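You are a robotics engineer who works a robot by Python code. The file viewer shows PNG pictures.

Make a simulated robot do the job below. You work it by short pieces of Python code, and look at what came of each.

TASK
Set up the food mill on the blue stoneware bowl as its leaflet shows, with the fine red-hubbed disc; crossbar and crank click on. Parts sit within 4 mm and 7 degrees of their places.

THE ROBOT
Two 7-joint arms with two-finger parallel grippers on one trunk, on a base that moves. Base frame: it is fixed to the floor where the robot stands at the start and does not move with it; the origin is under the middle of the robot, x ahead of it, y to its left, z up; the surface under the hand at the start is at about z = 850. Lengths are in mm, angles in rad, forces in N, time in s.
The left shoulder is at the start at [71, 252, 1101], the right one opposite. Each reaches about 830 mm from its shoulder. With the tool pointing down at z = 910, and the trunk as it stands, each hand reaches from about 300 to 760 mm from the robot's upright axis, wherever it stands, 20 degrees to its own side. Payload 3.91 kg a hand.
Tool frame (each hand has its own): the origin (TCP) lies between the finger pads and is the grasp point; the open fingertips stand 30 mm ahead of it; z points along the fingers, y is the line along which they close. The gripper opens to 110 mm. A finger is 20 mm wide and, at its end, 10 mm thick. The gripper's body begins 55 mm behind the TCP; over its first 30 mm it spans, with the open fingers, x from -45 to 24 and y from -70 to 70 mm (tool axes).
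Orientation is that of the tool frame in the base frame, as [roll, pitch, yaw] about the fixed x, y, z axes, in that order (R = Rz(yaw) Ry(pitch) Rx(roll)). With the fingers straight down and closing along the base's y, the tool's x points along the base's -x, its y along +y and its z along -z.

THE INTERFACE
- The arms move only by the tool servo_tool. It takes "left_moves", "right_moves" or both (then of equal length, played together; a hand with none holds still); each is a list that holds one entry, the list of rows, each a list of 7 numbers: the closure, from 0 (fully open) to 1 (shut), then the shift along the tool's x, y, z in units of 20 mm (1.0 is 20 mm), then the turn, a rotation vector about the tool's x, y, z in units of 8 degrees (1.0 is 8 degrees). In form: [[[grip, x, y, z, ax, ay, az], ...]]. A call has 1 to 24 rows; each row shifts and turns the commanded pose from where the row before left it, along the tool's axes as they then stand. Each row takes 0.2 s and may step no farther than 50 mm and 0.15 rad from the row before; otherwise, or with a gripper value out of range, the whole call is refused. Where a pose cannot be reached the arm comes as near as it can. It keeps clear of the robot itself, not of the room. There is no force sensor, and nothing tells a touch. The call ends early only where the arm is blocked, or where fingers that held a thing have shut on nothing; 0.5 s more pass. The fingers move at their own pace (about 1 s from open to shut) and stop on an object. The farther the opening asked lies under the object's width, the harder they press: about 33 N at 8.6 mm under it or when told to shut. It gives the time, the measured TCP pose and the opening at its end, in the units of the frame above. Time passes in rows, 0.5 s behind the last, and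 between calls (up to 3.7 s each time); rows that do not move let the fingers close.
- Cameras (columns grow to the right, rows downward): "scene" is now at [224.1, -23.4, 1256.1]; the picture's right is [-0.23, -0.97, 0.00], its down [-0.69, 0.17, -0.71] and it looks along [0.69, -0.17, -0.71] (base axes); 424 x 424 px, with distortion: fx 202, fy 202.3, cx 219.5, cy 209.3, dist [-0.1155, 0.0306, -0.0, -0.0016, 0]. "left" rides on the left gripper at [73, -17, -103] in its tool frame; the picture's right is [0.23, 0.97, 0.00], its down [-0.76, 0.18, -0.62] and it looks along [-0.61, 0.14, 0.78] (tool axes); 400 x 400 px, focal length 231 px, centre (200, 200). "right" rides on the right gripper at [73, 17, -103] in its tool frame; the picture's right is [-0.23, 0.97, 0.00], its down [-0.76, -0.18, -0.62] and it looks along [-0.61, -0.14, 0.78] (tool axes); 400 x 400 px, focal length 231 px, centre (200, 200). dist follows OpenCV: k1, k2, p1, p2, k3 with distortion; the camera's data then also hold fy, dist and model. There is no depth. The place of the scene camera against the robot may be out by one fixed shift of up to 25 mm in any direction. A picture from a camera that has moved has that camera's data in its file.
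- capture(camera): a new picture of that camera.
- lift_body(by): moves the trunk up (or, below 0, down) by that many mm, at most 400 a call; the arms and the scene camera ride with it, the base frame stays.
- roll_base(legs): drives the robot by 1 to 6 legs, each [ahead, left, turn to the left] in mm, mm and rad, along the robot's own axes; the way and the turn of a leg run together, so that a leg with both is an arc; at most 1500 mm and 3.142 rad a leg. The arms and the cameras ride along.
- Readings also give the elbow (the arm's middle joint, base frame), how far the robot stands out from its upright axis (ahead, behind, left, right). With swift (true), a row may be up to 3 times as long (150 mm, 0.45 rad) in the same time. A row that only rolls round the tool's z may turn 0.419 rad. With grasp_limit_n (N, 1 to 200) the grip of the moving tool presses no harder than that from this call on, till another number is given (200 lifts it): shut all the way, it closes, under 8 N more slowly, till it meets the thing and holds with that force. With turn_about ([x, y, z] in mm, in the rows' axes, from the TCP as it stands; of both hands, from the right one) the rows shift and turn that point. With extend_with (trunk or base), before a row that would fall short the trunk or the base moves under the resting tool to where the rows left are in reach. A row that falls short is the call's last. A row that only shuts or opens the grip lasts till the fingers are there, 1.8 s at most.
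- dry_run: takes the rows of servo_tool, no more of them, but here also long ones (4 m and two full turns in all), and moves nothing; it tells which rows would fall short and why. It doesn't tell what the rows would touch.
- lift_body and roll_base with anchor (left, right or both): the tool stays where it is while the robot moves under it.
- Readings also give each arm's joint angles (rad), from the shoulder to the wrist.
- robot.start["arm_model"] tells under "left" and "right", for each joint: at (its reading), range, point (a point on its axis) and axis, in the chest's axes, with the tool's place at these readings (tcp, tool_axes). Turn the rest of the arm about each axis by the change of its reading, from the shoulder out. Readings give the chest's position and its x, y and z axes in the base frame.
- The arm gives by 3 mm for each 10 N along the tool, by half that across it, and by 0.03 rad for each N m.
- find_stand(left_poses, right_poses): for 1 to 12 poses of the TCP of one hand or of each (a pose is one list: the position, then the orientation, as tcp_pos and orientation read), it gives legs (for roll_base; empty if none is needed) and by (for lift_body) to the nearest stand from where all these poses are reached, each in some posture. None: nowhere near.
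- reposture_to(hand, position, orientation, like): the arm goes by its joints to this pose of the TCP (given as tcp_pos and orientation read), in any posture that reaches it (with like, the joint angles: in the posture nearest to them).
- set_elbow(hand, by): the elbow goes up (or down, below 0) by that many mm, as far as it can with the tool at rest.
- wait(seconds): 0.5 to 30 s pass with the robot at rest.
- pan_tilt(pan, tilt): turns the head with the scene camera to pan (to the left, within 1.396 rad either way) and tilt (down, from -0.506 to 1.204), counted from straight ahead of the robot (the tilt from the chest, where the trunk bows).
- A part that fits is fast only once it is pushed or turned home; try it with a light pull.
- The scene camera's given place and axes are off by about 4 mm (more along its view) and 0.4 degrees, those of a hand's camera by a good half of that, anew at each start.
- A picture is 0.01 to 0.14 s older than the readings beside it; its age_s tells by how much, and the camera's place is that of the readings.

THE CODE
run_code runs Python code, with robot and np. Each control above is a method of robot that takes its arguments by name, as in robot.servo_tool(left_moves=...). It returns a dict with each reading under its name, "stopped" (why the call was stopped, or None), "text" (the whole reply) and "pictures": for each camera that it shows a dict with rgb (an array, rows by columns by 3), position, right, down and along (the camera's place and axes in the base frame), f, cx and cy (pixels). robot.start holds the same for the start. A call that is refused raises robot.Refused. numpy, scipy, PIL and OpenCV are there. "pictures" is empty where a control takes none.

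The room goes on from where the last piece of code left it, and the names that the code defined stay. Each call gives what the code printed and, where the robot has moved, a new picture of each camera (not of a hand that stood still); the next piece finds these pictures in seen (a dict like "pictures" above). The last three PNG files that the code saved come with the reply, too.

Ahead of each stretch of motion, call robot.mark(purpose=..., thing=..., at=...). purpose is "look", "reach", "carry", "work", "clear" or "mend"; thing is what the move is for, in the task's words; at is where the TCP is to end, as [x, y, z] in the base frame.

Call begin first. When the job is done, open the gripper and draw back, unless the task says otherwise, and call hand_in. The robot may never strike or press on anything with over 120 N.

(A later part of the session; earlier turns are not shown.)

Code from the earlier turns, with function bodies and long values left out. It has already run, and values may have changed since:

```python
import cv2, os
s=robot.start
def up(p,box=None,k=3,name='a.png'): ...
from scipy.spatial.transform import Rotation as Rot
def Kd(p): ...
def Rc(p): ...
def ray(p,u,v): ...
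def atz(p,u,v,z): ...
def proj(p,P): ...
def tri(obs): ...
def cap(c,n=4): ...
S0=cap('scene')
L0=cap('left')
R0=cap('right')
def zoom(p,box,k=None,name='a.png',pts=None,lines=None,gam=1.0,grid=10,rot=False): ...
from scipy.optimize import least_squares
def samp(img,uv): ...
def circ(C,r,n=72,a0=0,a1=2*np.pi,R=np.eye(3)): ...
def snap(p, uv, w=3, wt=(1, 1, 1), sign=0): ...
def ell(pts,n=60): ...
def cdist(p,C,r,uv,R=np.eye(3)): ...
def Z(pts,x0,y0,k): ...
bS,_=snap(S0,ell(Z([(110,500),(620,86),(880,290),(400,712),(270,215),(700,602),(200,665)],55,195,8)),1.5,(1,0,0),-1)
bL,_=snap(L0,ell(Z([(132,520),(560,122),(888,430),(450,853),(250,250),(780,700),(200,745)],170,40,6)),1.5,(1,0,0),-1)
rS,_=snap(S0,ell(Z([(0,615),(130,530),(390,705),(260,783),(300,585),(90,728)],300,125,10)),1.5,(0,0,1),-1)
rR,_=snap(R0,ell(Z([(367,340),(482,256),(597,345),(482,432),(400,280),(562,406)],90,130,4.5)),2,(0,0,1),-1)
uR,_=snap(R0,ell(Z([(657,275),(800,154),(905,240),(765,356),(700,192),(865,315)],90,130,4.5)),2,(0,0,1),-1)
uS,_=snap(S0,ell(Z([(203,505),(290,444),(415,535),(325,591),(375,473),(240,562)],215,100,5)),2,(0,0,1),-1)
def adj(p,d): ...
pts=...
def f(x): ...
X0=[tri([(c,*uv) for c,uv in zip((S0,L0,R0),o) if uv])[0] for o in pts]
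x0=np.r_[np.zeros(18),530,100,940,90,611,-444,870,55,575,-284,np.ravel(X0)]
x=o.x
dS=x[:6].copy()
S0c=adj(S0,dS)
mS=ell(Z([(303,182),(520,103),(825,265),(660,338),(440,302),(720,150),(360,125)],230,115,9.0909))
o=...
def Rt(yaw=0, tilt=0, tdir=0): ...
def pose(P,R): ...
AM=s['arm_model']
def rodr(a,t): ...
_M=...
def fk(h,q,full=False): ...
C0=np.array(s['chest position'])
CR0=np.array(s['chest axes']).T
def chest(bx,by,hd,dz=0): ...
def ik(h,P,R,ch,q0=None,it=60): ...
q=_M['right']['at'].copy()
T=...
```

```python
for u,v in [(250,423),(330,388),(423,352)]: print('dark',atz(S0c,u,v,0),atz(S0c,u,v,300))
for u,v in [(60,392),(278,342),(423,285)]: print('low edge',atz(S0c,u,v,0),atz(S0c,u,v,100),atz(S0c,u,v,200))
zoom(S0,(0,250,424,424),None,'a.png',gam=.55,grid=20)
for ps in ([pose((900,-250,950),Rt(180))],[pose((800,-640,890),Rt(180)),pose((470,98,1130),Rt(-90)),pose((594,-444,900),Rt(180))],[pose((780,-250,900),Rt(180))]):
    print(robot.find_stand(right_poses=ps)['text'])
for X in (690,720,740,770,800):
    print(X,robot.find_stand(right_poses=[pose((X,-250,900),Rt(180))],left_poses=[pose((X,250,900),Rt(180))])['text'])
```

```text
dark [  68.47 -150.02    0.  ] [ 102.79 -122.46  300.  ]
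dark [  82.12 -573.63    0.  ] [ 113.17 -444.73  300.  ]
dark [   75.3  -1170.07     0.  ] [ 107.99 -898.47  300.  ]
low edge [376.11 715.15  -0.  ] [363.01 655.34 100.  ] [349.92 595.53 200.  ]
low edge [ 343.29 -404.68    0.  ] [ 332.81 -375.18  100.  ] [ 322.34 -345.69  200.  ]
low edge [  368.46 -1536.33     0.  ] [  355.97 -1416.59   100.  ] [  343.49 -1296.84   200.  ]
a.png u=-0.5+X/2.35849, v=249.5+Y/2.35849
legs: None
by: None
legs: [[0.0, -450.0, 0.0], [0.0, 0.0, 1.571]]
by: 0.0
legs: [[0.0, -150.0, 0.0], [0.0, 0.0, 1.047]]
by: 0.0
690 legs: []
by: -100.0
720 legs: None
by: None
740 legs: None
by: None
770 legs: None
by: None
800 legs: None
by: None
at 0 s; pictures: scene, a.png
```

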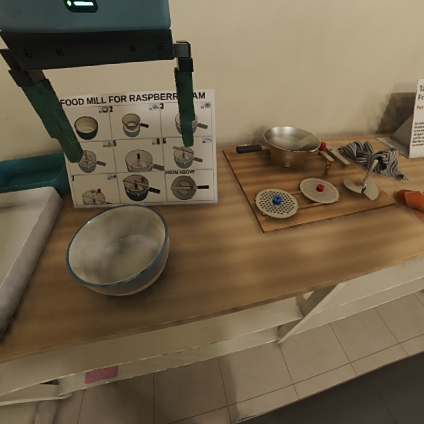

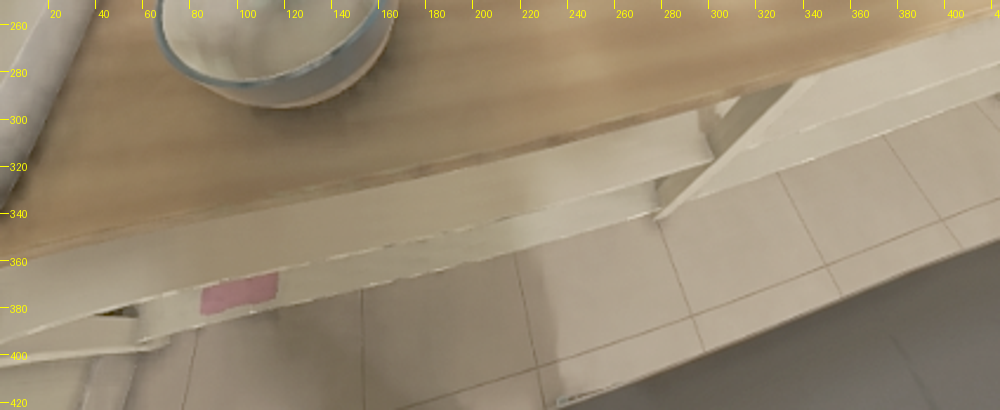

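```python
from scipy.spatial.transform import Slerp
from scipy.interpolate import PchipInterpolator
ST=dict(s)
def upd(r):
    ST.update({k:v for k,v in r.items() if k!='pictures'}); return r
def cur(h): return np.array(ST[h+'_tcp_pos'],float),Rot.from_euler('xyz',ST[h+'_orientation']).as_matrix()
th=np.radians(45); L=290*(th/2)/np.sin(th/2); a=-np.pi/2-th/2
robot.mark(purpose='reach',thing='food mill body',at=[496,-322,1179])
r=upd(robot.roll_base(legs=[[float(L*np.cos(a)),float(L*np.sin(a)),float(th)]])); print(r['text'])
r=upd(robot.pan_tilt(pan=-1.0,tilt=0.65)); print(r['text'])
```

```text
clock: 3.0
left_tcp_pos: [295.0, 30.2, 1173.1]
left_orientation: [3.14, 0.0, -2.331]
left_finger_gap: 109.8
left_joint angles: [2.66, 0.222, -1.499, 1.51, -1.016, 1.782, -1.77]
left_elbow: [28.1, 166.2, 1280.7]
right_tcp_pos: [501.1, -309.7, 1179.0]
right_orientation: [3.14, -0.002, -2.332]
right_finger_gap: 109.7
right_joint angles: [0.597, 2.079, 0.51, 2.019, -0.838, 1.808, -2.485]
right_elbow: [449.1, -598.7, 1275.6]
trunk travel left (down, up): [-366.0, 149.0]
robot x, y, heading: [3.5, -288.1, 0.811]
stands out: [478.0, 302.0, 358.0, 616.0]
chest position: [40.1, -251.0, 1111.6]
chest axes: [[0.5989, 0.6295, -0.495], [-0.7245, 0.6893, 0.0001], [0.3413, 0.3586, 0.8689]]
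head pan, tilt: [-0.237, 0.785]
clock: 4.5
left_tcp_pos: [294.7, 30.0, 1173.2]
left_orientation: [3.14, 0.0, -2.331]
left_finger_gap: 109.8
left_joint angles: [2.66, 0.22, -1.499, 1.51, -1.016, 1.782, -1.77]
left_elbow: [28.0, 164.8, 1278.9]
right_tcp_pos: [500.8, -309.9, 1179.1]
right_orientation: [3.141, 0.001, -2.33]
right_finger_gap: 109.7
right_joint angles: [0.597, 2.077, 0.51, 2.019, -0.838, 1.808, -2.485]
right_elbow: [449.1, -598.7, 1275.6]
trunk travel left (down, up): [-366.0, 149.0]
robot x, y, heading: [3.5, -288.3, 0.811]
stands out: [477.0, 302.0, 358.0, 616.0]
chest position: [39.8, -251.2, 1111.6]
chest axes: [[0.5989, 0.6296, -0.4948], [-0.7245, 0.6892, 0.0], [0.3411, 0.3585, 0.869]]
head pan, tilt: [-1.0, 0.651]
at 5 s; pictures: scene, right, left
```

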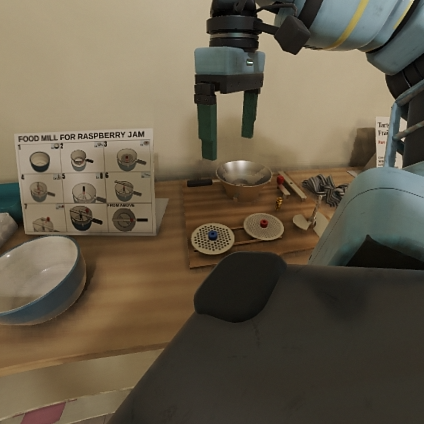

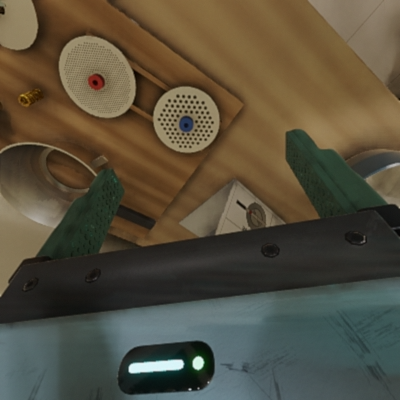

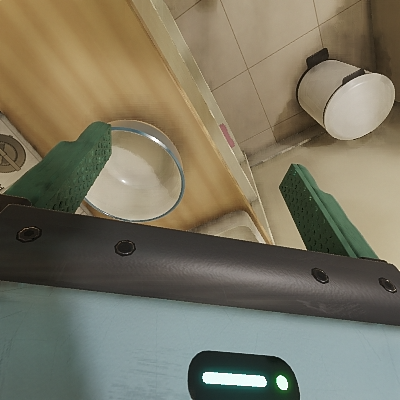

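```python
S1=cap('scene');R1=cap('right');L1=cap('left')
print({k:v for k,v in S1.items() if k!='rgb'})
zoom(S1,(8,122,165,240),7,'a.png',gam=.7)
zoom(S1,(180,150,335,260),7,'b.png',gam=.6)
zoom(R1,(0,75,165,250),6,'c.png',gam=.6)
```

```text
{'position': array([ 196.3, -217.9, 1270.2]), 'right': array([-0.19, -0.98,  0.  ]), 'down': array([-0.59,  0.11, -0.8 ]), 'along': array([ 0.78, -0.15, -0.61]), 'f': 202.0, 'cx': 219.5, 'cy': 209.3, 'fy': 202.3, 'dist': array([-0.12,  0.03, -0.  , -0.  ,  0.  ]), 'model': 'radial', 'age_s': 0.125}
a.png u=7.5+X/7, v=121.5+Y/7
b.png u=179.5+X/7, v=149.5+Y/7
c.png u=-0.5+X/6, v=74.5+Y/6
at 5 s; pictures: a.png, b.png, c.png
```

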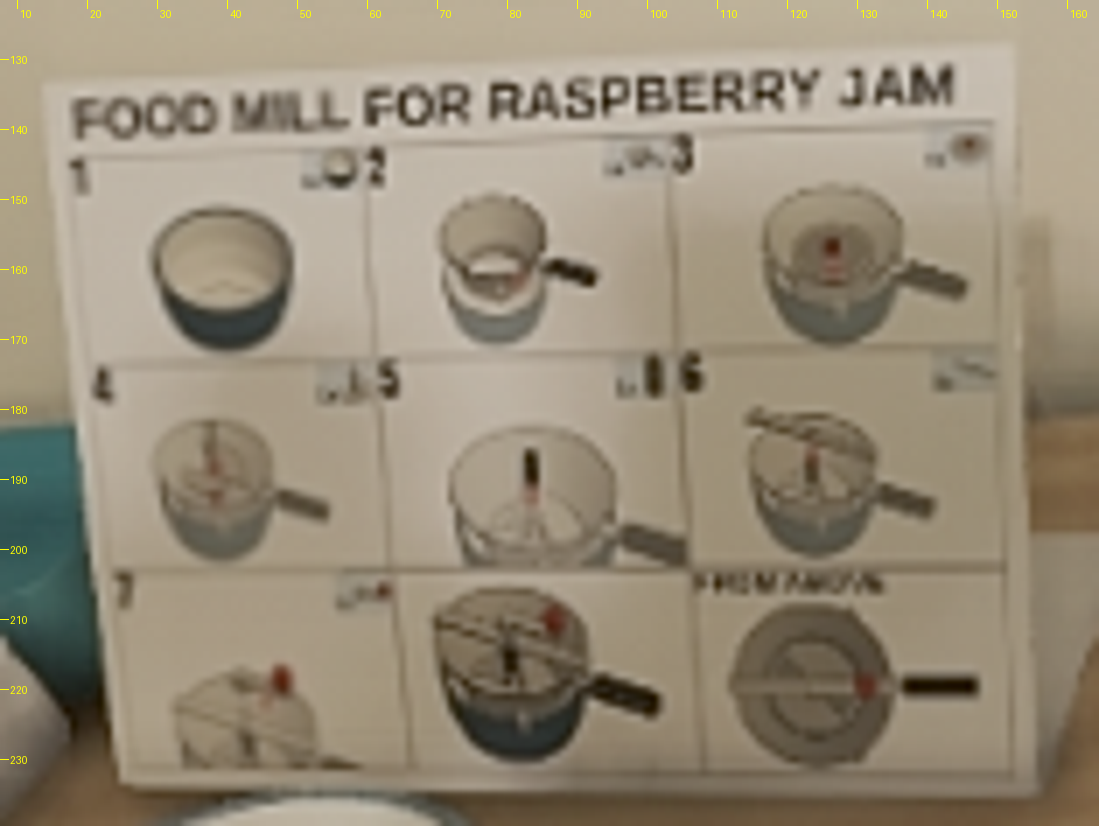

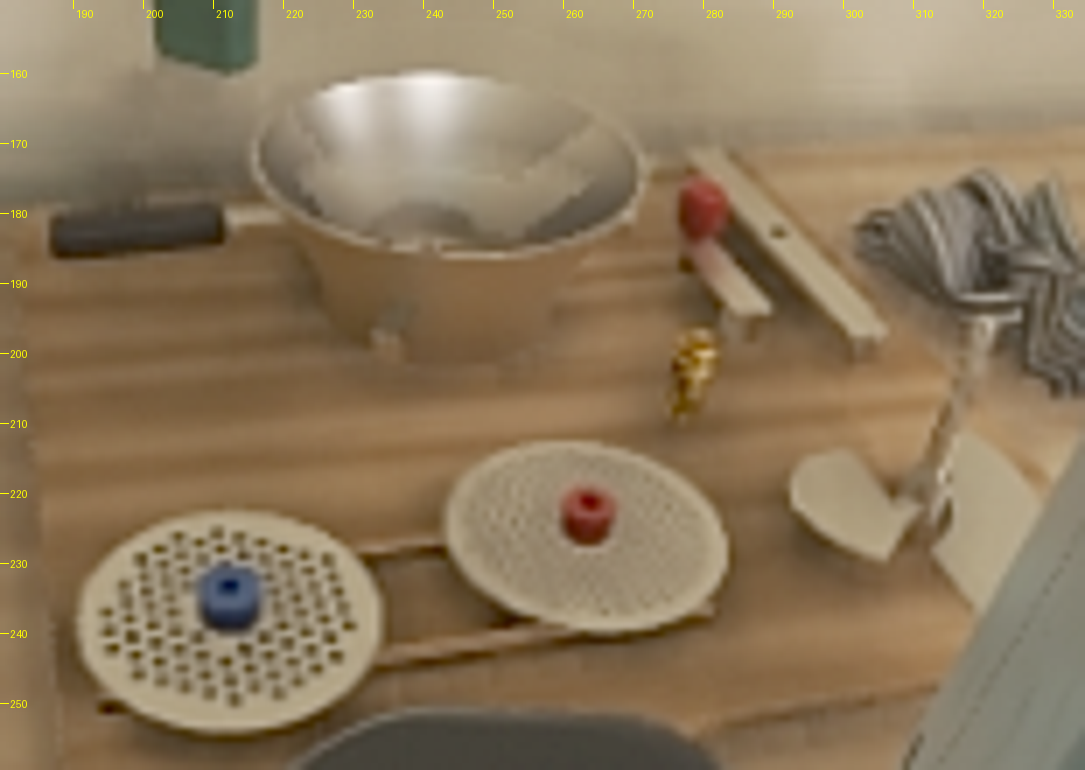

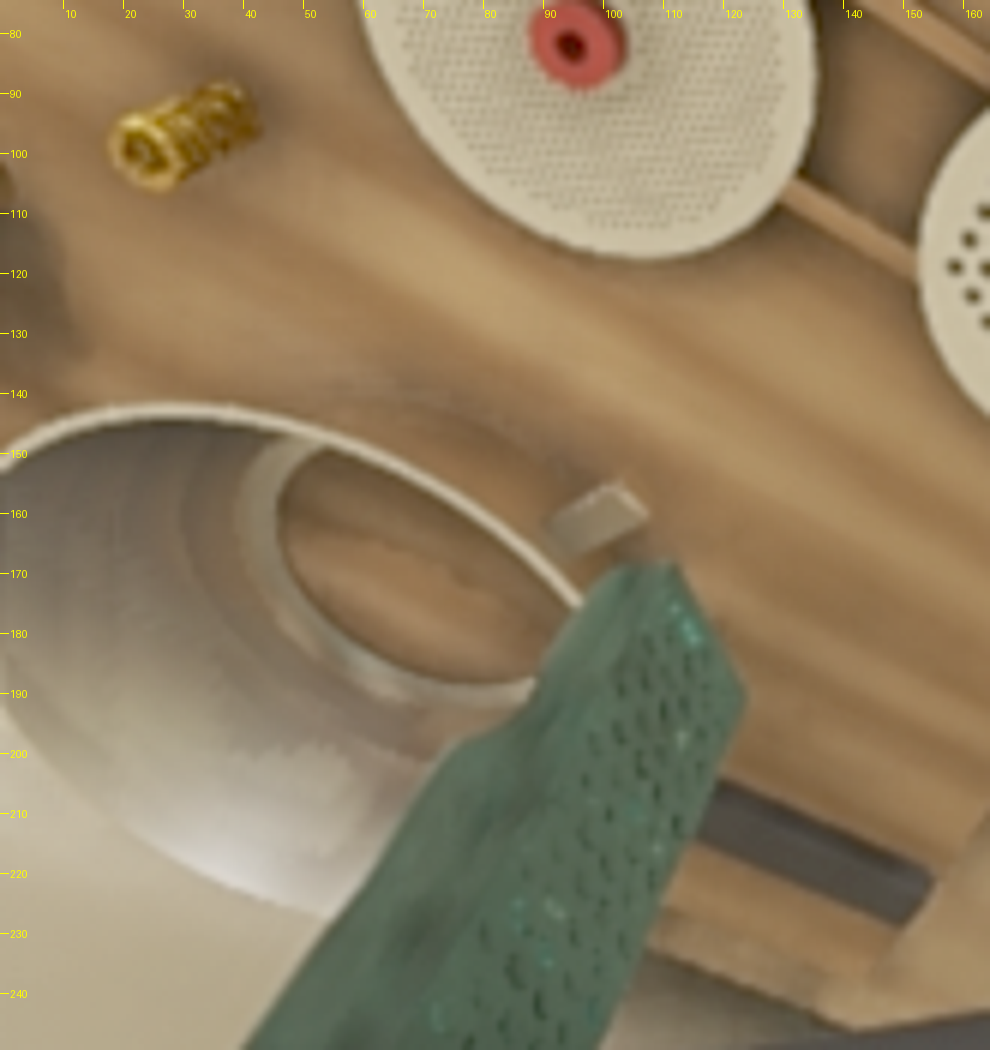

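```python
for p,c,st in ((S0,'scene',0),(L0,'left',0),(R0,'right',0),(S1,'scene',1),(L1,'left',1),(R1,'right',1)): p['cam']=c;p['stand']=st
V={'scene':np.zeros(6),'left':np.zeros(6),'right':np.zeros(6),'shift':np.array([-12.,-11,-2]),'base0':np.zeros(3)}
PRI={'scene':(np.zeros(6),np.array([3,3,4,.3,.3,.3])),'left':(np.zeros(6),np.array([1.5,1.5,2.2,.2,.2,.2])),'right':(np.zeros(6),np.array([1.5,1.5,2.2,.2,.2,.2])),'shift':(np.zeros(3),np.ones(3)*15),'base0':(np.zeros(3),np.array([5,5,.5]))}
def rz(d): return rodr([0,0,1.],np.radians(d))
def cal(p,W=None):
    W=V if W is None else W
    c=p['cam']; R=Rc(p).T; U,_,Vt=np.linalg.svd(R); R=U@Vt; P=np.array(p['position'],float)+R@W[c][:3]; R=R@cv2.Rodrigues(np.radians(W[c][3:]))[0]
    if c=='scene': P=P+rz(0 if p['stand']==0 else 46.5)@W['shift']
    if p.get('id') in W: P=P+W[p['id']][:3]; R=cv2.Rodrigues(np.radians(W[p['id']][3:]))[0]@R
    if p['stand']==0: M=rz(W['base0'][2]); P=M@P+[*W['base0'][:2],0]; R=M@R
    q=dict(p); q.update(position=P,right=R[:,0],down=R[:,1],along=R[:,2]); return q
OBS=[]  # (picture, fn(calibrated picture, W)->residuals, names)
def opt(name,p,uv,sg=.5):
    OBS.append((p,lambda c,W:(proj(c,W[name][:3])[0]-uv)/sg,{name}))
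def ocirc(name,p,uv,sg=1.5):
    uv=np.array(uv,float); OBS.append((p,lambda c,W:cdist(c,W[name][:3],W[name][3],uv)/sg,{name}))
def solve(free=None,it=6,show=()):
    def deps(o): return o[2]|{o[0]['cam'],o[0].get('id')}|({'shift'} if o[0]['cam']=='scene' else set())|({'base0'} if o[0]['stand']==0 else set())
    used=set().union(*[deps(o) for o in OBS]); names=[n for n in (V if free is None else free) if n in used]
    obs=[o for o in OBS if deps(o)&set(names)]
    off=dict(zip(names,np.cumsum([0]+[len(V[n]) for n in names]))); N=sum(len(V[n]) for n in names)
    for n in names: V[n]=np.array(V[n],float)
    for k in range(it):
        H=np.eye(N)*1e-5; g=np.zeros(N); cost=0
        for o in obs:
            c0=cal(o[0]); r0=o[1](c0,V); w=1/(1+r0**2)**.25; J=np.zeros((len(r0),N)); cost+=np.sum((r0*w)**2)
            for n in deps(o)&set(names):
                for i in range(len(V[n])):
                    V[n][i]+=1e-3; J[:,off[n]+i]=(o[1](c0 if n in o[2] else cal(o[0]),V)-r0)/1e-3; V[n][i]-=1e-3
            J*=w[:,None]; H+=J.T@J; g+=J.T@(r0*w)
        for n in names:
            if n in PRI:
                sl=slice(off[n],off[n]+len(V[n])); H[sl,sl]+=np.diag(1/np.array(PRI[n][1])**2); g[sl]+=(V[n]-PRI[n][0])/np.array(PRI[n][1])**2
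        d=-np.linalg.solve(H,g)
        for n in names: V[n]=V[n]+d[off[n]:off[n]+len(V[n])]
    sd=np.sqrt(np.diag(np.linalg.inv(H))); print('cost',round(cost,1),'step',np.abs(d).max().round(2))
    for n in (show or names): print(n,V[n],'+-',sd[off[n]:off[n]+len(V[n])])
for i,o in enumerate(pts):
    V['p%d'%i]=x[28+3*i:31+3*i].copy()
    for c,uv in zip((S0,L0,R0),o):
        if uv: opt('p%d'%i,c,uv)
V['bowl']=x[18:22].copy();V['red']=x[22:26].copy();V['blue']=np.r_[x[26:28],x[24:26]]
for n,p,uv in (('bowl',S0,bS),('bowl',L0,bL),('red',S0,rS),('red',R0,rR),('blue',S0,uS),('blue',R0,uR)): ocirc(n,p,uv)
def pc(p,n,N=60,a0=0,a1=360):
    v=V[n] if isinstance(n,str) else n
    return proj(cal(p),circ(v[:3],v[3],N,np.radians(a0),np.radians(a1)))
V['rim']=np.array([781,-427,950,97.5])
zoom(S1,(0,150,335,330),3.2,'a.png',lines=[pc(S1,n) for n in('bowl','red','blue','rim')],grid=20)
zoom(R1,(0,20,240,240),None,'b.png',lines=[pc(R1,n) for n in('red','blue','rim')])
zoom(L1,(70,110,200,230),None,'c.png',lines=[pc(L1,n) for n in('bowl',)])
```

```text
a.png u=-0.5+X/3.2, v=149.5+Y/3.2
b.png u=-0.5+X/4.16667, v=19.5+Y/4.16667
c.png u=69.5+X/7.69231, v=109.5+Y/7.69231
at 5 s; pictures: a.png, b.png, c.png
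```

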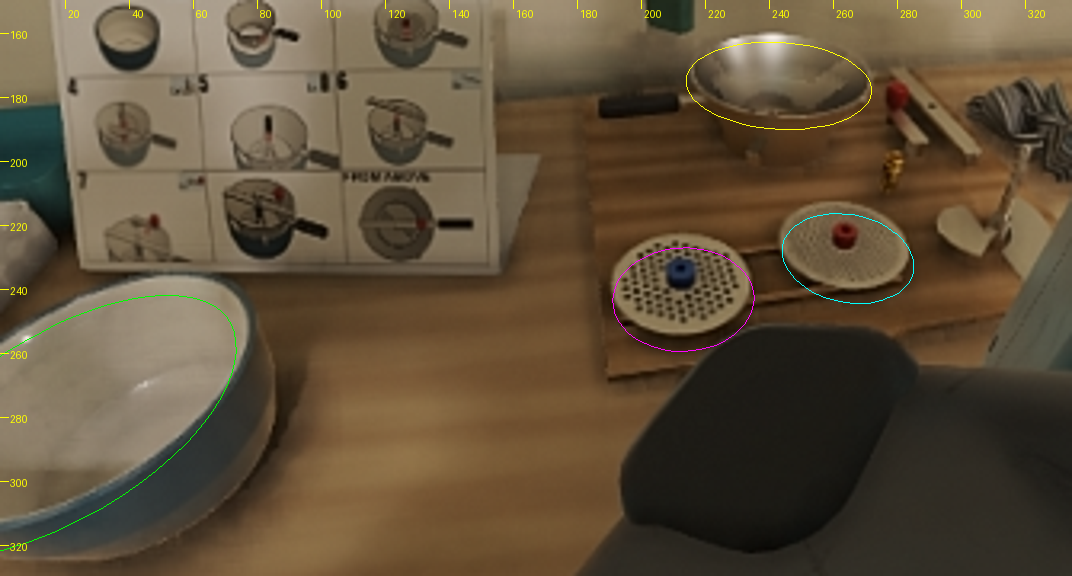

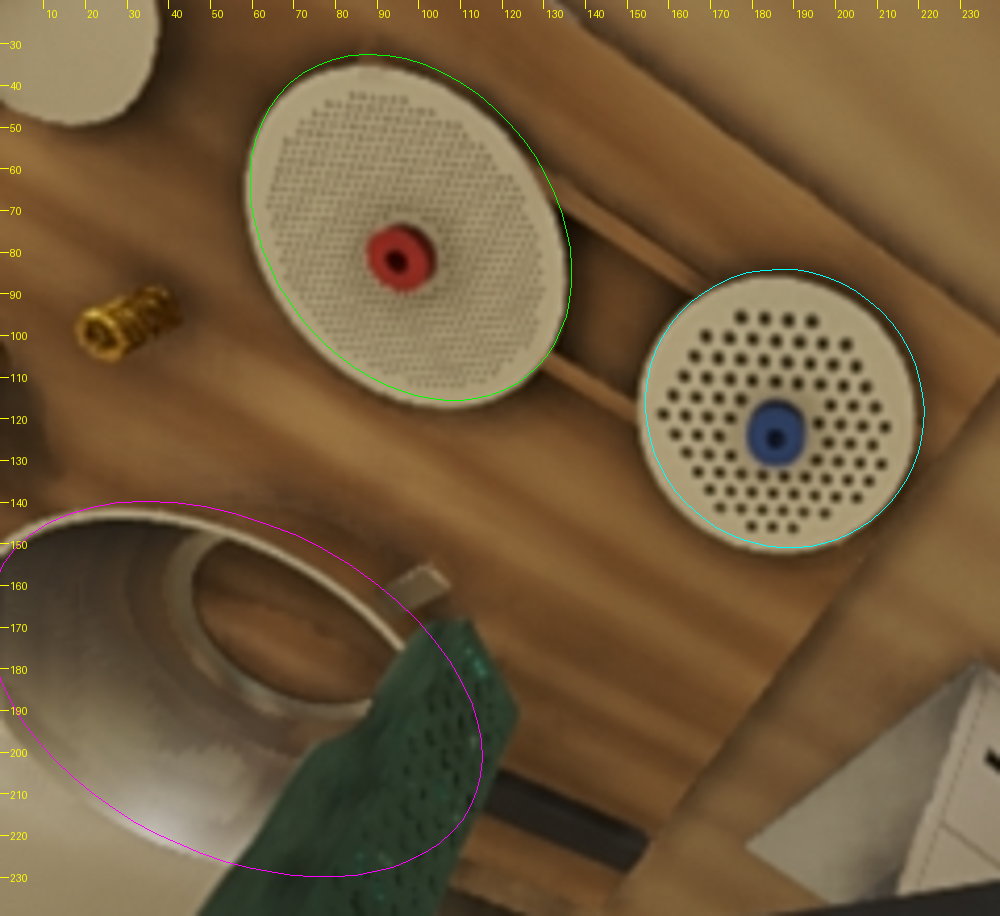

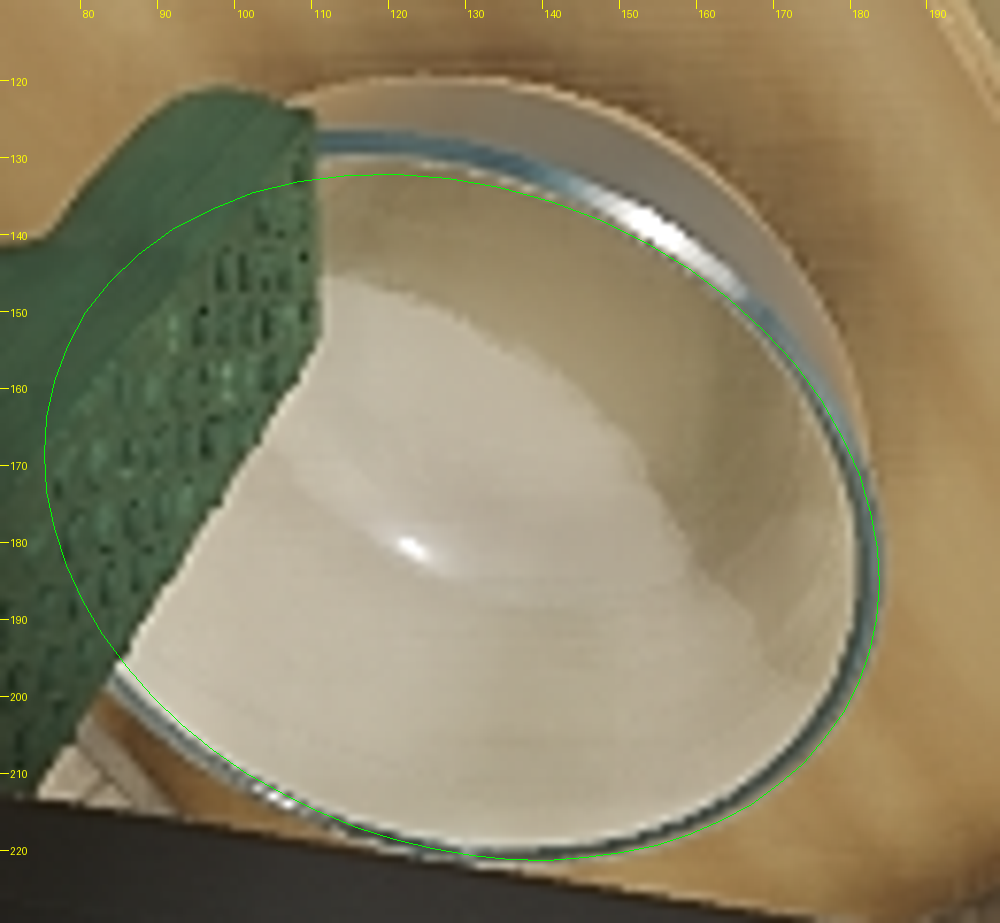

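```python
def sid(p,n,init=(0,0,0,0,0,0),sg=(15,15,15,.1,.1,.1)):
    p['id']=n
    if n not in V: V[n]=np.array(init,float); PRI[n]=(np.array(init,float),np.array(sg))
V['shift']=np.zeros(3);PRI['shift']=(np.zeros(3),np.ones(3)*.01)
sid(S0,'s0');sid(S1,'s1');V['s0'][:3]=[-12,-11,-2];V['s1'][:3]=[-12,-11,-2]
k=4.16667
a,_=snap(R1,ell(Z([(244,190),(360,64),(563,280),(450,408),(290,320),(500,130)],0,20,k)),2,(0,0,1),-1);ocirc('red',R1,a)
b,_=snap(R1,ell(Z([(637,415),(780,276),(917,415),(785,553),(680,513),(880,317)],0,20,k)),2,(0,0,1),-1);ocirc('blue',R1,b)
c,_=snap(S1,ell(Z([(444,520),(570,440),(729,550),(605,632),(490,595),(680,477)],180,150,7)),1.5,(0,0,1),-1);ocirc('red',S1,c)
d,_=snap(S1,ell(Z([(76,620),(230,510),(385,620),(225,734),(120,700),(340,545)],180,150,7)),1.5,(0,0,1),-1);ocirc('blue',S1,d)
e=ell(Z([(330,153),(480,165),(700,280),(820,425),(855,560),(780,745),(520,849),(300,798),(130,672)],70,110,7.6923));e2,_=snap(L1,e,1.5,(1,0,0),-1)
e=e2[((e[:,0]>113)|(e[:,1]>199))&~((e[:,0]>140)&(e[:,1]<152))];ocirc('bowl',L1,e)
g=ell(Z([(0,340),(60,302),(170,277),(235,300),(247,345),(200,425),(100,492),(0,519)],0,150,3.2));g2,_=snap(S1,g,2,(1,0,0),-1);g=g2[g[:,0]>4];ocirc('bowl',S1,g)
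m1=Z([(250,160),(275,115),(340,80),(430,70),(540,85),(625,130),(648,180),(625,222),(560,250),(470,258),(370,245),(290,212)],180,150,7);ocirc('rim',S1,m1,.8)
ocirc('rim',S0,mS[::5],.8)
m2=Z([(5,450),(80,412),(170,401),(280,415),(400,457),(500,522),(580,597),(330,916),(240,890),(130,830),(30,745)],0,75,6);ocirc('rim',R1,m2,.7)
V['hole']=np.array([790,-430,857,52.]); m3=Z([(330,447),(290,475),(277,520),(300,585),(360,645),(440,678),(520,682)],0,75,6)
OBS.append((R1,lambda c,W,uv=m3:cdist(c,[*W['rim'][:2],W['ledge'][0]],W['ledge'][1],uv)/.7,{'rim','ledge'}));V['ledge']=np.array([857,52.])
opt('p4',S1,(212.3,234.0));opt('p4',R1,(185.7,124.8));opt('p5',S1,(263.7,222));opt('p5',R1,(94.3,82.2))
V['hend']=np.array([790,-230,920.]);opt('hend',S0,(236,149));opt('hend',S1,(186.8,183));opt('hend',R1,(152,224.5))
V['hook']=np.array([700,-380,890.]);opt('hook',S0,(287.3,163));opt('hook',S1,(234.5,197));opt('hook',R1,(103.5,159.3))
V['sptop']=np.array([685,-535,900.]);opt('sptop',S1,(279,198.8));opt('sptop',R1,(23.5,99.8));opt('sptop',S0,(328.3,163),1)
opt('p7',S1,(155.7,235));opt('p6',S1,(24.5,233.5));opt('p7',R1,(234.5,178),1)
solve()
zoom(S1,(180,150,335,260),7,'a.png',gam=.6,lines=[pc(S1,n) for n in('red','blue','rim',[*V['rim'][:2],853,63])])
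zoom(R1,(0,75,165,250),6,'b.png',gam=.6,lines=[pc(R1,n) for n in('red','blue','rim',[*V['rim'][:2],*V['ledge']],[*V['rim'][:2],V['ledge'][0],61])])
zoom(S0,(230,115,340,180),None,'c.png',gam=.6,lines=[pc(S0,n) for n in('red','blue','rim',[*V['rim'][:2],853,63])])
```

```text
cost 26.6 step 0.01
scene [ 1.19  0.53 -0.35 -0.41  0.17 -0.35] +- [2.89 2.89 3.75 0.19 0.16 0.16]
left [-0.57  0.7   2.89 -0.2   0.14  0.1 ] +- [1.43 1.33 1.76 0.16 0.15 0.16]
right [ 0.32 -0.45 -2.63 -0.02 -0.02 -0.12] +- [1.49 1.31 1.72 0.15 0.17 0.16]
shift [-0. -0. -0.] +- [0.01 0.01 0.01]
base0 [ 3.17 -1.66 -0.06] +- [1.37 1.85 0.12]
p0 [ 409.06   54.93 1237.96] +- [2.09 2.38 1.7 ]
p1 [ 409.07   33.93 1238.08] +- [2.09 2.2  1.7 ]
p2 [ 409.07  -16.68 1238.22] +- [2.04 1.89 1.69]
p3 [ 409.24  -37.53 1238.13] +- [2.   1.87 1.67]
p4 [ 577.27 -291.47  879.92] +- [2.48 1.71 3.69]
p5 [ 598.37 -447.66  879.99] +- [2.87 2.63 4.26]
p6 [709.89 289.46 846.23] +- [7.04 6.48 6.99]
p7 [ 630.88 -132.55  848.53] +- [3.36 1.79 4.38]
p8 [ 497.3  -223.77  849.18] +- [2.92 2.95 6.1 ]
bowl [476.32  97.8  945.    90.78] +- [2.46 2.74 3.74 1.  ]
red [ 597.86 -446.99  867.01   59.98] +- [2.66 2.55 3.99 0.6 ]
blue [ 577.39 -291.46  866.48   59.97] +- [2.46 1.69 3.77 0.54]
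rim [ 798.93 -439.8   940.78   99.27] +- [4.92 2.92 3.95 1.19]
s0 [-11.07 -10.99  -3.37  -0.01   0.03   0.01] +- [3.95 3.26 3.75 0.09 0.09 0.09]
s1 [ -7.38 -15.26  -3.14  -0.02   0.02   0.  ] +- [4.1  3.61 3.95 0.09 0.09 0.09]
ledge [860.38  50.77] +- [5.04 1.12]
hend [ 805.03 -240.02  911.33] +- [5.06 1.96 4.24]
hook [ 712.69 -388.2   896.78] +- [4.07 2.39 4.35]
sptop [ 679.92 -530.2   895.86] +- [4.35 3.92 5.41]
a.png u=179.5+X/7, v=149.5+Y/7
b.png u=-0.5+X/6, v=74.5+Y/6
c.png u=229.5+X/9.09091, v=114.5+Y/9.09091
at 5 s; pictures: a.png, b.png, c.png
```

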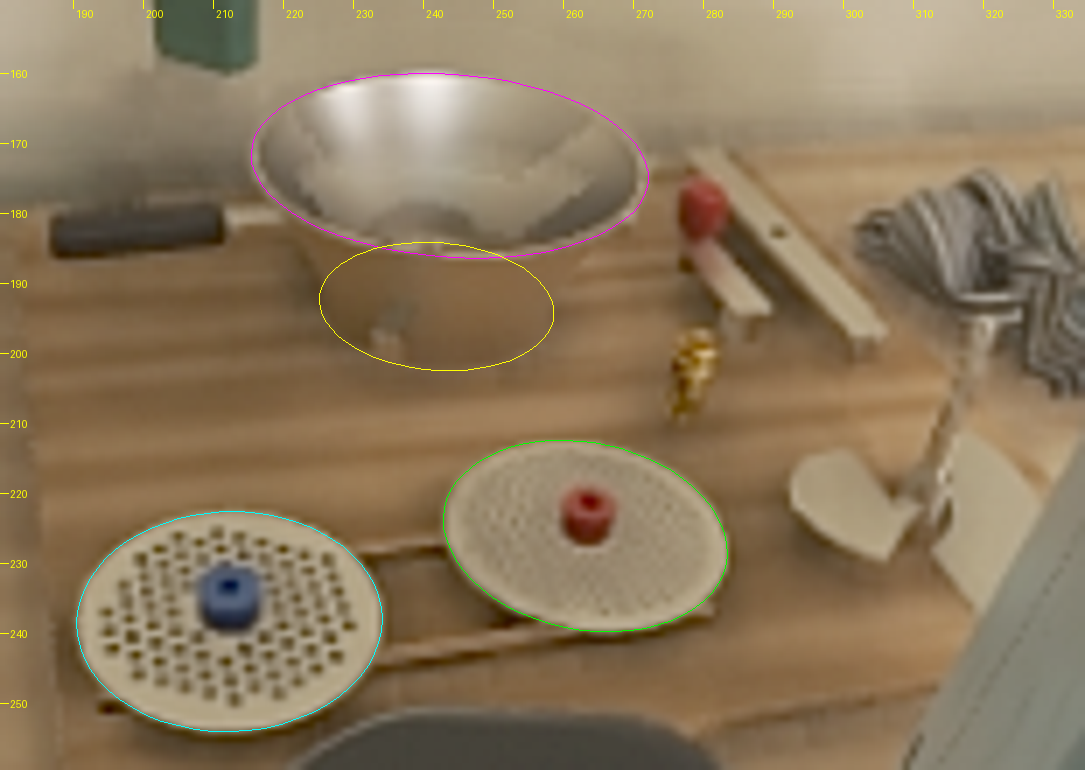

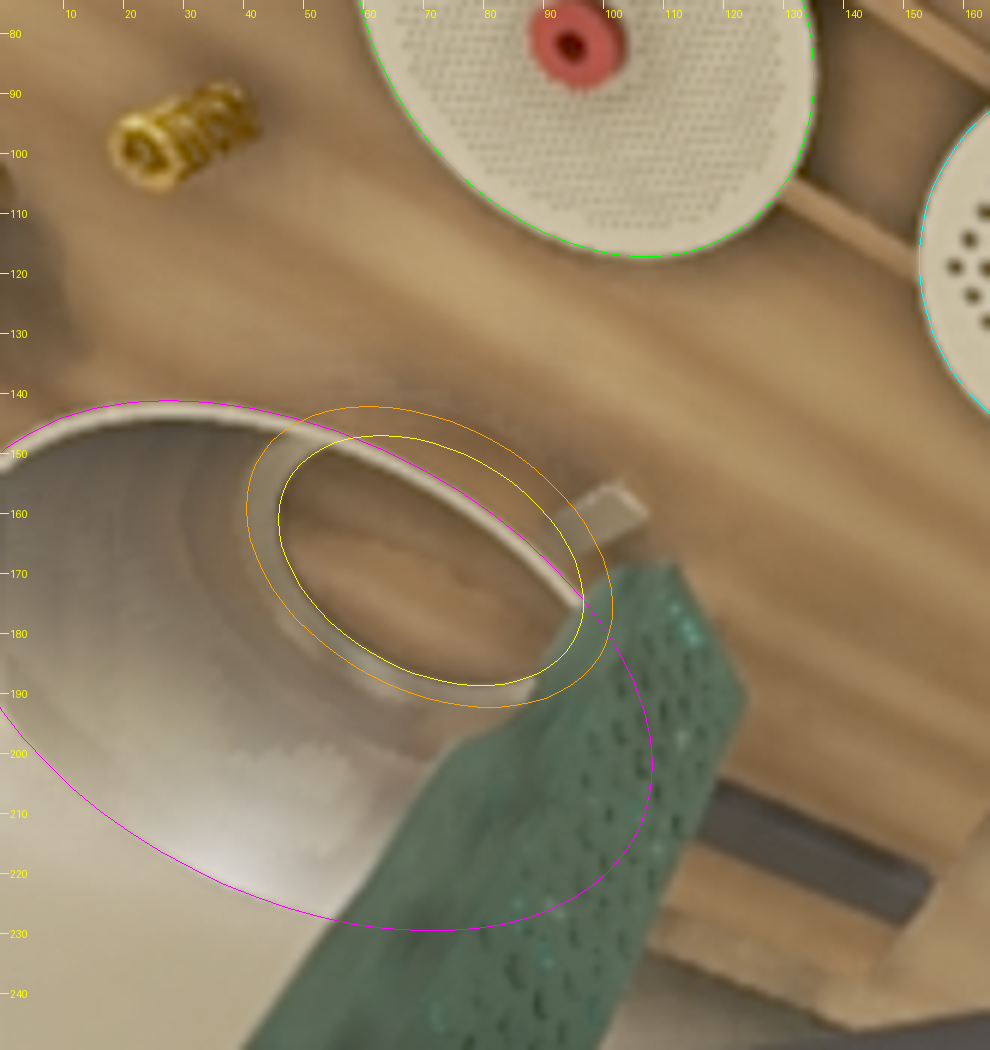

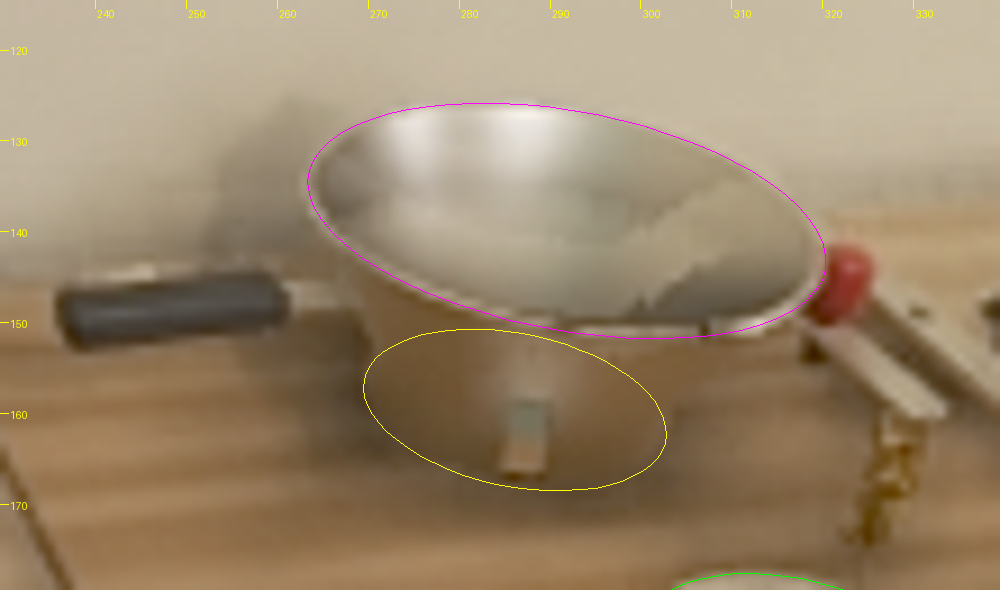

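```python
GR={'left':110.,'right':110.}
def plan(h,wps,b=3,start=None):
    # wps: (P,R,gap,v[,w]) ; box-smoothed polyline -> poses per row
    P,R=start or cur(h); g=GR[h]; ts=[0];Ps=[P];Rs=[R];gs=[g]
    for wp in wps:
        P2=Ps[-1] if wp[0] is None else np.array(wp[0],float); R2=Rs[-1] if wp[1] is None else wp[1]; g2=gs[-1] if wp[2] is None else wp[2]
        w=wp[4] if len(wp)>4 else .14
        ts.append(ts[-1]+max(np.linalg.norm(P2-Ps[-1])/wp[3],Rot.from_matrix(Rs[-1].T@R2).magnitude()/w,abs(g2-gs[-1])/20,.05));Ps.append(P2);Rs.append(R2);gs.append(g2)
    ts=np.array(ts); n=int(np.ceil(ts[-1]+b-1e-6)); ts=ts*(n-b)/ts[-1]; sl=Slerp(ts,Rot.from_matrix(Rs)); Ps=np.array(Ps); out=[(P,R,g)]
    for i in range(1,n+1):
        t=np.clip(np.linspace(i-b,i,21),0,ts[-1])
        out.append((np.array([np.interp(t,ts,Ps[:,k]).mean() for k in range(3)]),sl(t).mean().as_matrix(),np.interp(t,ts,gs).mean()))
    return out
def rows(pl):
    return [[float(np.clip(1-g/110,0,1))]+[float(v) for v in Ra.T@(P-Pa)/20]+[float(v) for v in np.degrees(Rot.from_matrix(Ra.T@R).as_rotvec())/8] for (Pa,Ra,_),(P,R,g) in zip(pl,pl[1:])]
def ypr(R):
    z=R[:,2]; t=np.degrees(np.arccos(np.clip(-z[2],-1,1))); d=np.degrees(np.arctan2(z[1],z[0])); M=Rt(0,0,0)@Rt(0,t,d).T@R
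    return np.array([np.degrees(np.arctan2(-M[1,0],-M[0,0])),t,d])
CMD={}
def run(pls,dry=False,**kw):
    n=max(len(p) for p in pls.values()); pls={h:p+[p[-1]]*(n-len(p)) for h,p in pls.items()}
    args={h+'_moves':[rows(p)] for h,p in pls.items()}
    if dry: r=robot.dry_run(**args); print(n-1,'rows:',r['text']); return r
    r=upd(robot.servo_tool(**args,**kw))
    for h,p in pls.items():
        GR[h]=p[-1][2]; CMD[h]=p[-1][:2]; P,R=cur(h)
        print(h,n-1,'rows t',r['clock'],'P',P,'err',P-p[-1][0],'rot err',np.degrees(Rot.from_matrix(R@p[-1][1].T).as_rotvec()),'gap',r[h+'_finger_gap'],'q',r[h+'_joint angles'],'stopped',r['stopped'])
    if r['stopped']: print(r['text'])
    return r
def go(h,wps,b=3,dry=False,start=None,**kw): return run({h:plan(h,wps,b,start)},dry,**kw)
def sim(h,pl,q=None,every=3):
    ch=(np.array(ST['chest position']),np.array(ST['chest axes']).T); q=ST[h+'_joint angles'] if q is None else q
    for i,(P,R,g) in enumerate(pl):
        q,e=ik(h,P,R,ch,q)
        if i%every==0 or i==len(pl)-1 or e>2e-3: print(i,P.round(),q,round(e,3),'elbow',(ch[0]+ch[1]@fk(h,q,True)[2][3]).round())
    return q
print('leaflet top',tri([(cal(S1),152.5,128),(cal(S0),214,89)]))
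def rimgrasp(C,th,depth=8,tilt=24,r=97):
    R=Rt(th-90,tilt,th+180); u=np.array([np.cos(np.radians(th)),np.sin(np.radians(th)),0])
    return np.array(C[:3])+r*u+depth*R[:,2],R
Pg,Rg=rimgrasp([797,-439,942],120)
plR=plan('right',[(Pg-Rg[:,2]*130,Rg,60,40),(Pg-Rg[:,2]*75,Rg,45,30)])
RL=Rt(155,85,-25); PL=np.array([290,185,1075.])
plL=plan('left',[(PL,RL,110,30)])
sim('right',plR+[(Pg,Rg,0)]);sim('left',plL)
run({'right':plR,'left':plL},dry=True);run({'right':plR+[(Pg,Rg,45)]},dry=True);
```

```text
leaflet top (array([ 781.46, -159.63, 1111.16]), [array([-0.01, -0.05]), array([0.  , 0.05])])
0 [ 501. -310. 1179.] [ 0.6   2.07  0.51  2.02 -0.84  1.81 -2.48] 0.0 elbow [ 449. -600. 1276.]
3 [ 549. -310. 1152.] [ 0.51  2.08  0.45  1.97 -0.99  1.79 -2.52] 0.0 elbow [ 459. -588. 1276.]
6 [ 644. -311. 1098.] [ 0.28  2.15  0.37  1.8  -1.22  1.67 -2.57] 0.0 elbow [ 482. -546. 1282.]
9 [ 722. -319. 1040.] [ 0.02  2.22  0.33  1.6  -1.35  1.54 -2.59] 0.0 elbow [ 508. -501. 1272.]
12 [ 735. -331. 1003.] [-0.03  2.19  0.3   1.59 -1.41  1.47 -2.58] 0.0 elbow [ 516. -502. 1257.]
13 [ 750. -358.  935.] [-0.14  2.12  0.25  1.59 -1.49  1.34 -2.57] 0.001 elbow [ 529. -510. 1226.]
0 [ 295.   30. 1173.] [ 2.66  0.22 -1.5   1.51 -1.02  1.78 -1.77] 0.0 elbow [  30.  165. 1283.]
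3 [ 294.   44. 1165.] [ 2.61  0.29 -1.49  1.52 -0.97  1.71 -1.68] 0.0 elbow [  15.  187. 1266.]
6 [ 293.   71. 1147.] [ 2.49  0.46 -1.47  1.56 -0.88  1.53 -1.53] 0.0 elbow [ -21.  225. 1227.]
9 [ 293.   98. 1130.] [ 2.37  0.62 -1.45  1.64 -0.81  1.31 -1.39] 0.0 elbow [ -64.  252. 1184.]
12 [ 292.  126. 1113.] [ 2.23  0.78 -1.43  1.72 -0.74  1.05 -1.28] 0.0 elbow [-110.  266. 1143.]
15 [ 291.  153. 1095.] [ 2.09  0.91 -1.41  1.82 -0.65  0.76 -1.19] 0.0 elbow [-152.  268. 1106.]
18 [ 290.  179. 1079.] [ 1.94  1.   -1.37  1.91 -0.55  0.46 -1.14] 0.0 elbow [-184.  264. 1077.]
20 [ 290.  185. 1075.] [ 1.9   1.02 -1.36  1.93 -0.52  0.38 -1.13] 0.0 elbow [-189.  262. 1070.]
20 rows: every row is in reach
13 rows: every row is in reach
at 5 s; pictures: scene
```

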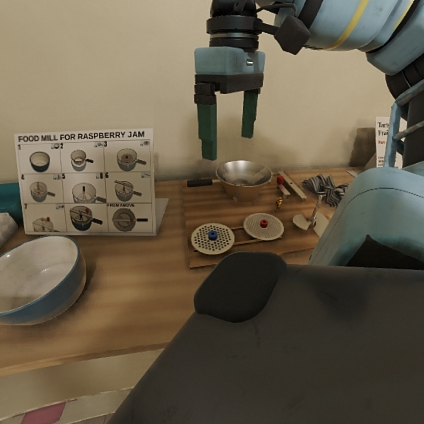

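```python
plR=plan('right',[(Pg-Rg[:,2]*130,Rg,60,24),(Pg-Rg[:,2]*75,Rg,40,15)])
robot.mark(purpose='reach',thing='food mill body',at=[float(v) for v in Pg])
r=run({'right':plR,'left':plL}); print(r['text'])
```

```text
right 20 rows t 9.0 P [ 735.4 -330.9 1001.5] err [ 0.53  0.5  -1.71] rot err [-0.38 -0.22 -0.17] gap 41.2 q [-0.037, 2.192, 0.293, 1.593, -1.405, 1.468, -2.573] stopped None
left 20 rows t 9.0 P [ 288.6  186.2 1071.4] err [-1.4  1.2 -3.6] rot err [-0.18 -0.39  0.16] gap 109.8 q [1.871, 1.023, -1.339, 1.936, -0.525, 0.382, -1.136] stopped None
clock: 9.0
left_tcp_pos: [288.6, 186.2, 1071.4]
left_orientation: [3.141, -1.491, -0.433]
left_finger_gap: 109.8
left_joint angles: [1.871, 1.023, -1.339, 1.936, -0.525, 0.382, -1.136]
left_elbow: [-188.8, 259.5, 1062.5]
right_tcp_pos: [735.4, -330.9, 1001.5]
right_orientation: [-2.715, 0.0, -2.621]
right_finger_gap: 41.2
right_joint angles: [-0.037, 2.192, 0.293, 1.593, -1.405, 1.468, -2.573]
right_elbow: [514.3, -501.5, 1256.0]
left joints allow a turn about the tool's z of: [2.443, -5.411]
right joints allow a turn about the tool's z of: [5.585, -0.349]
trunk travel left (down, up): [-366.0, 149.0]
robot x, y, heading: [3.5, -288.3, 0.811]
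stands out: [613.0, 302.0, 593.0, 601.0]
chest position: [39.9, -251.1, 1111.3]
chest axes: [[0.5988, 0.6294, -0.4953], [-0.7245, 0.6893, 0.0], [0.3414, 0.3589, 0.8687]]
head pan, tilt: [-1.0, 0.651]
at 9 s; pictures: scene, right, left
```

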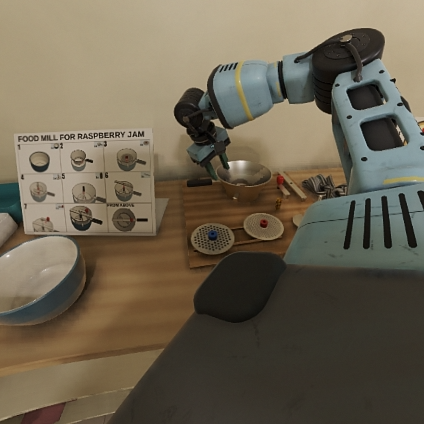

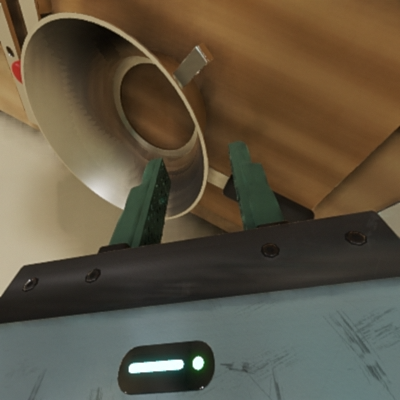

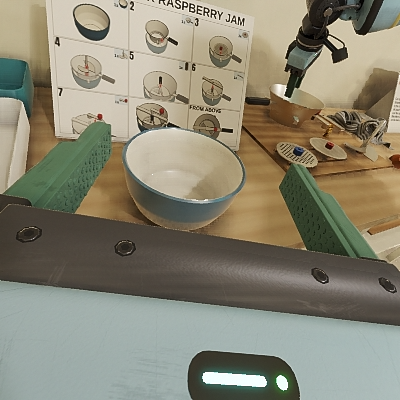

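```python
_cap=cap
def cap(c,n=3):
    p=_cap(c,n); p['cam']=c;p['stand']=1
    if c=='scene': p['id']='s1'
    else: p['tcp']=cur(c)
    p['rtcp']=cur('right')
    return p
S2=cap('scene');R2=cap('right');L2=cap('left')
for p in (R2,L2):
    P,R=p['tcp'];print(R.T@(p['position']-P),np.array2string(Rc(p)@R,precision=4))
zoom(R2,(10,5,240,235),None,'a.png',gam=.6,lines=[pc(R2,n) for n in('rim',[*V['rim'][:2],*V['ledge']])])
zoom(L2,(110,115,260,240),None,'b.png',gam=.8,lines=[pc(L2,'bowl')])
zoom(L2,(40,0,260,160),5,'c.png',gam=.8)
```

```text
[  75.28   15.38 -101.68] [[-0.2275  0.9738 -0.0013]
 [-0.7606 -0.1784 -0.6242]
 [-0.608  -0.141   0.7813]]
[  74.26  -17.3  -102.64] [[ 0.226   0.974   0.0032]
 [-0.7606  0.1785 -0.6242]
 [-0.6087  0.1386  0.7812]]
a.png u=9.5+X/4.34783, v=4.5+Y/4.34783
b.png u=109.5+X/6.66667, v=114.5+Y/6.66667
c.png u=39.5+X/5, v=-0.5+Y/5
at 9 s; pictures: a.png, b.png, c.png
```

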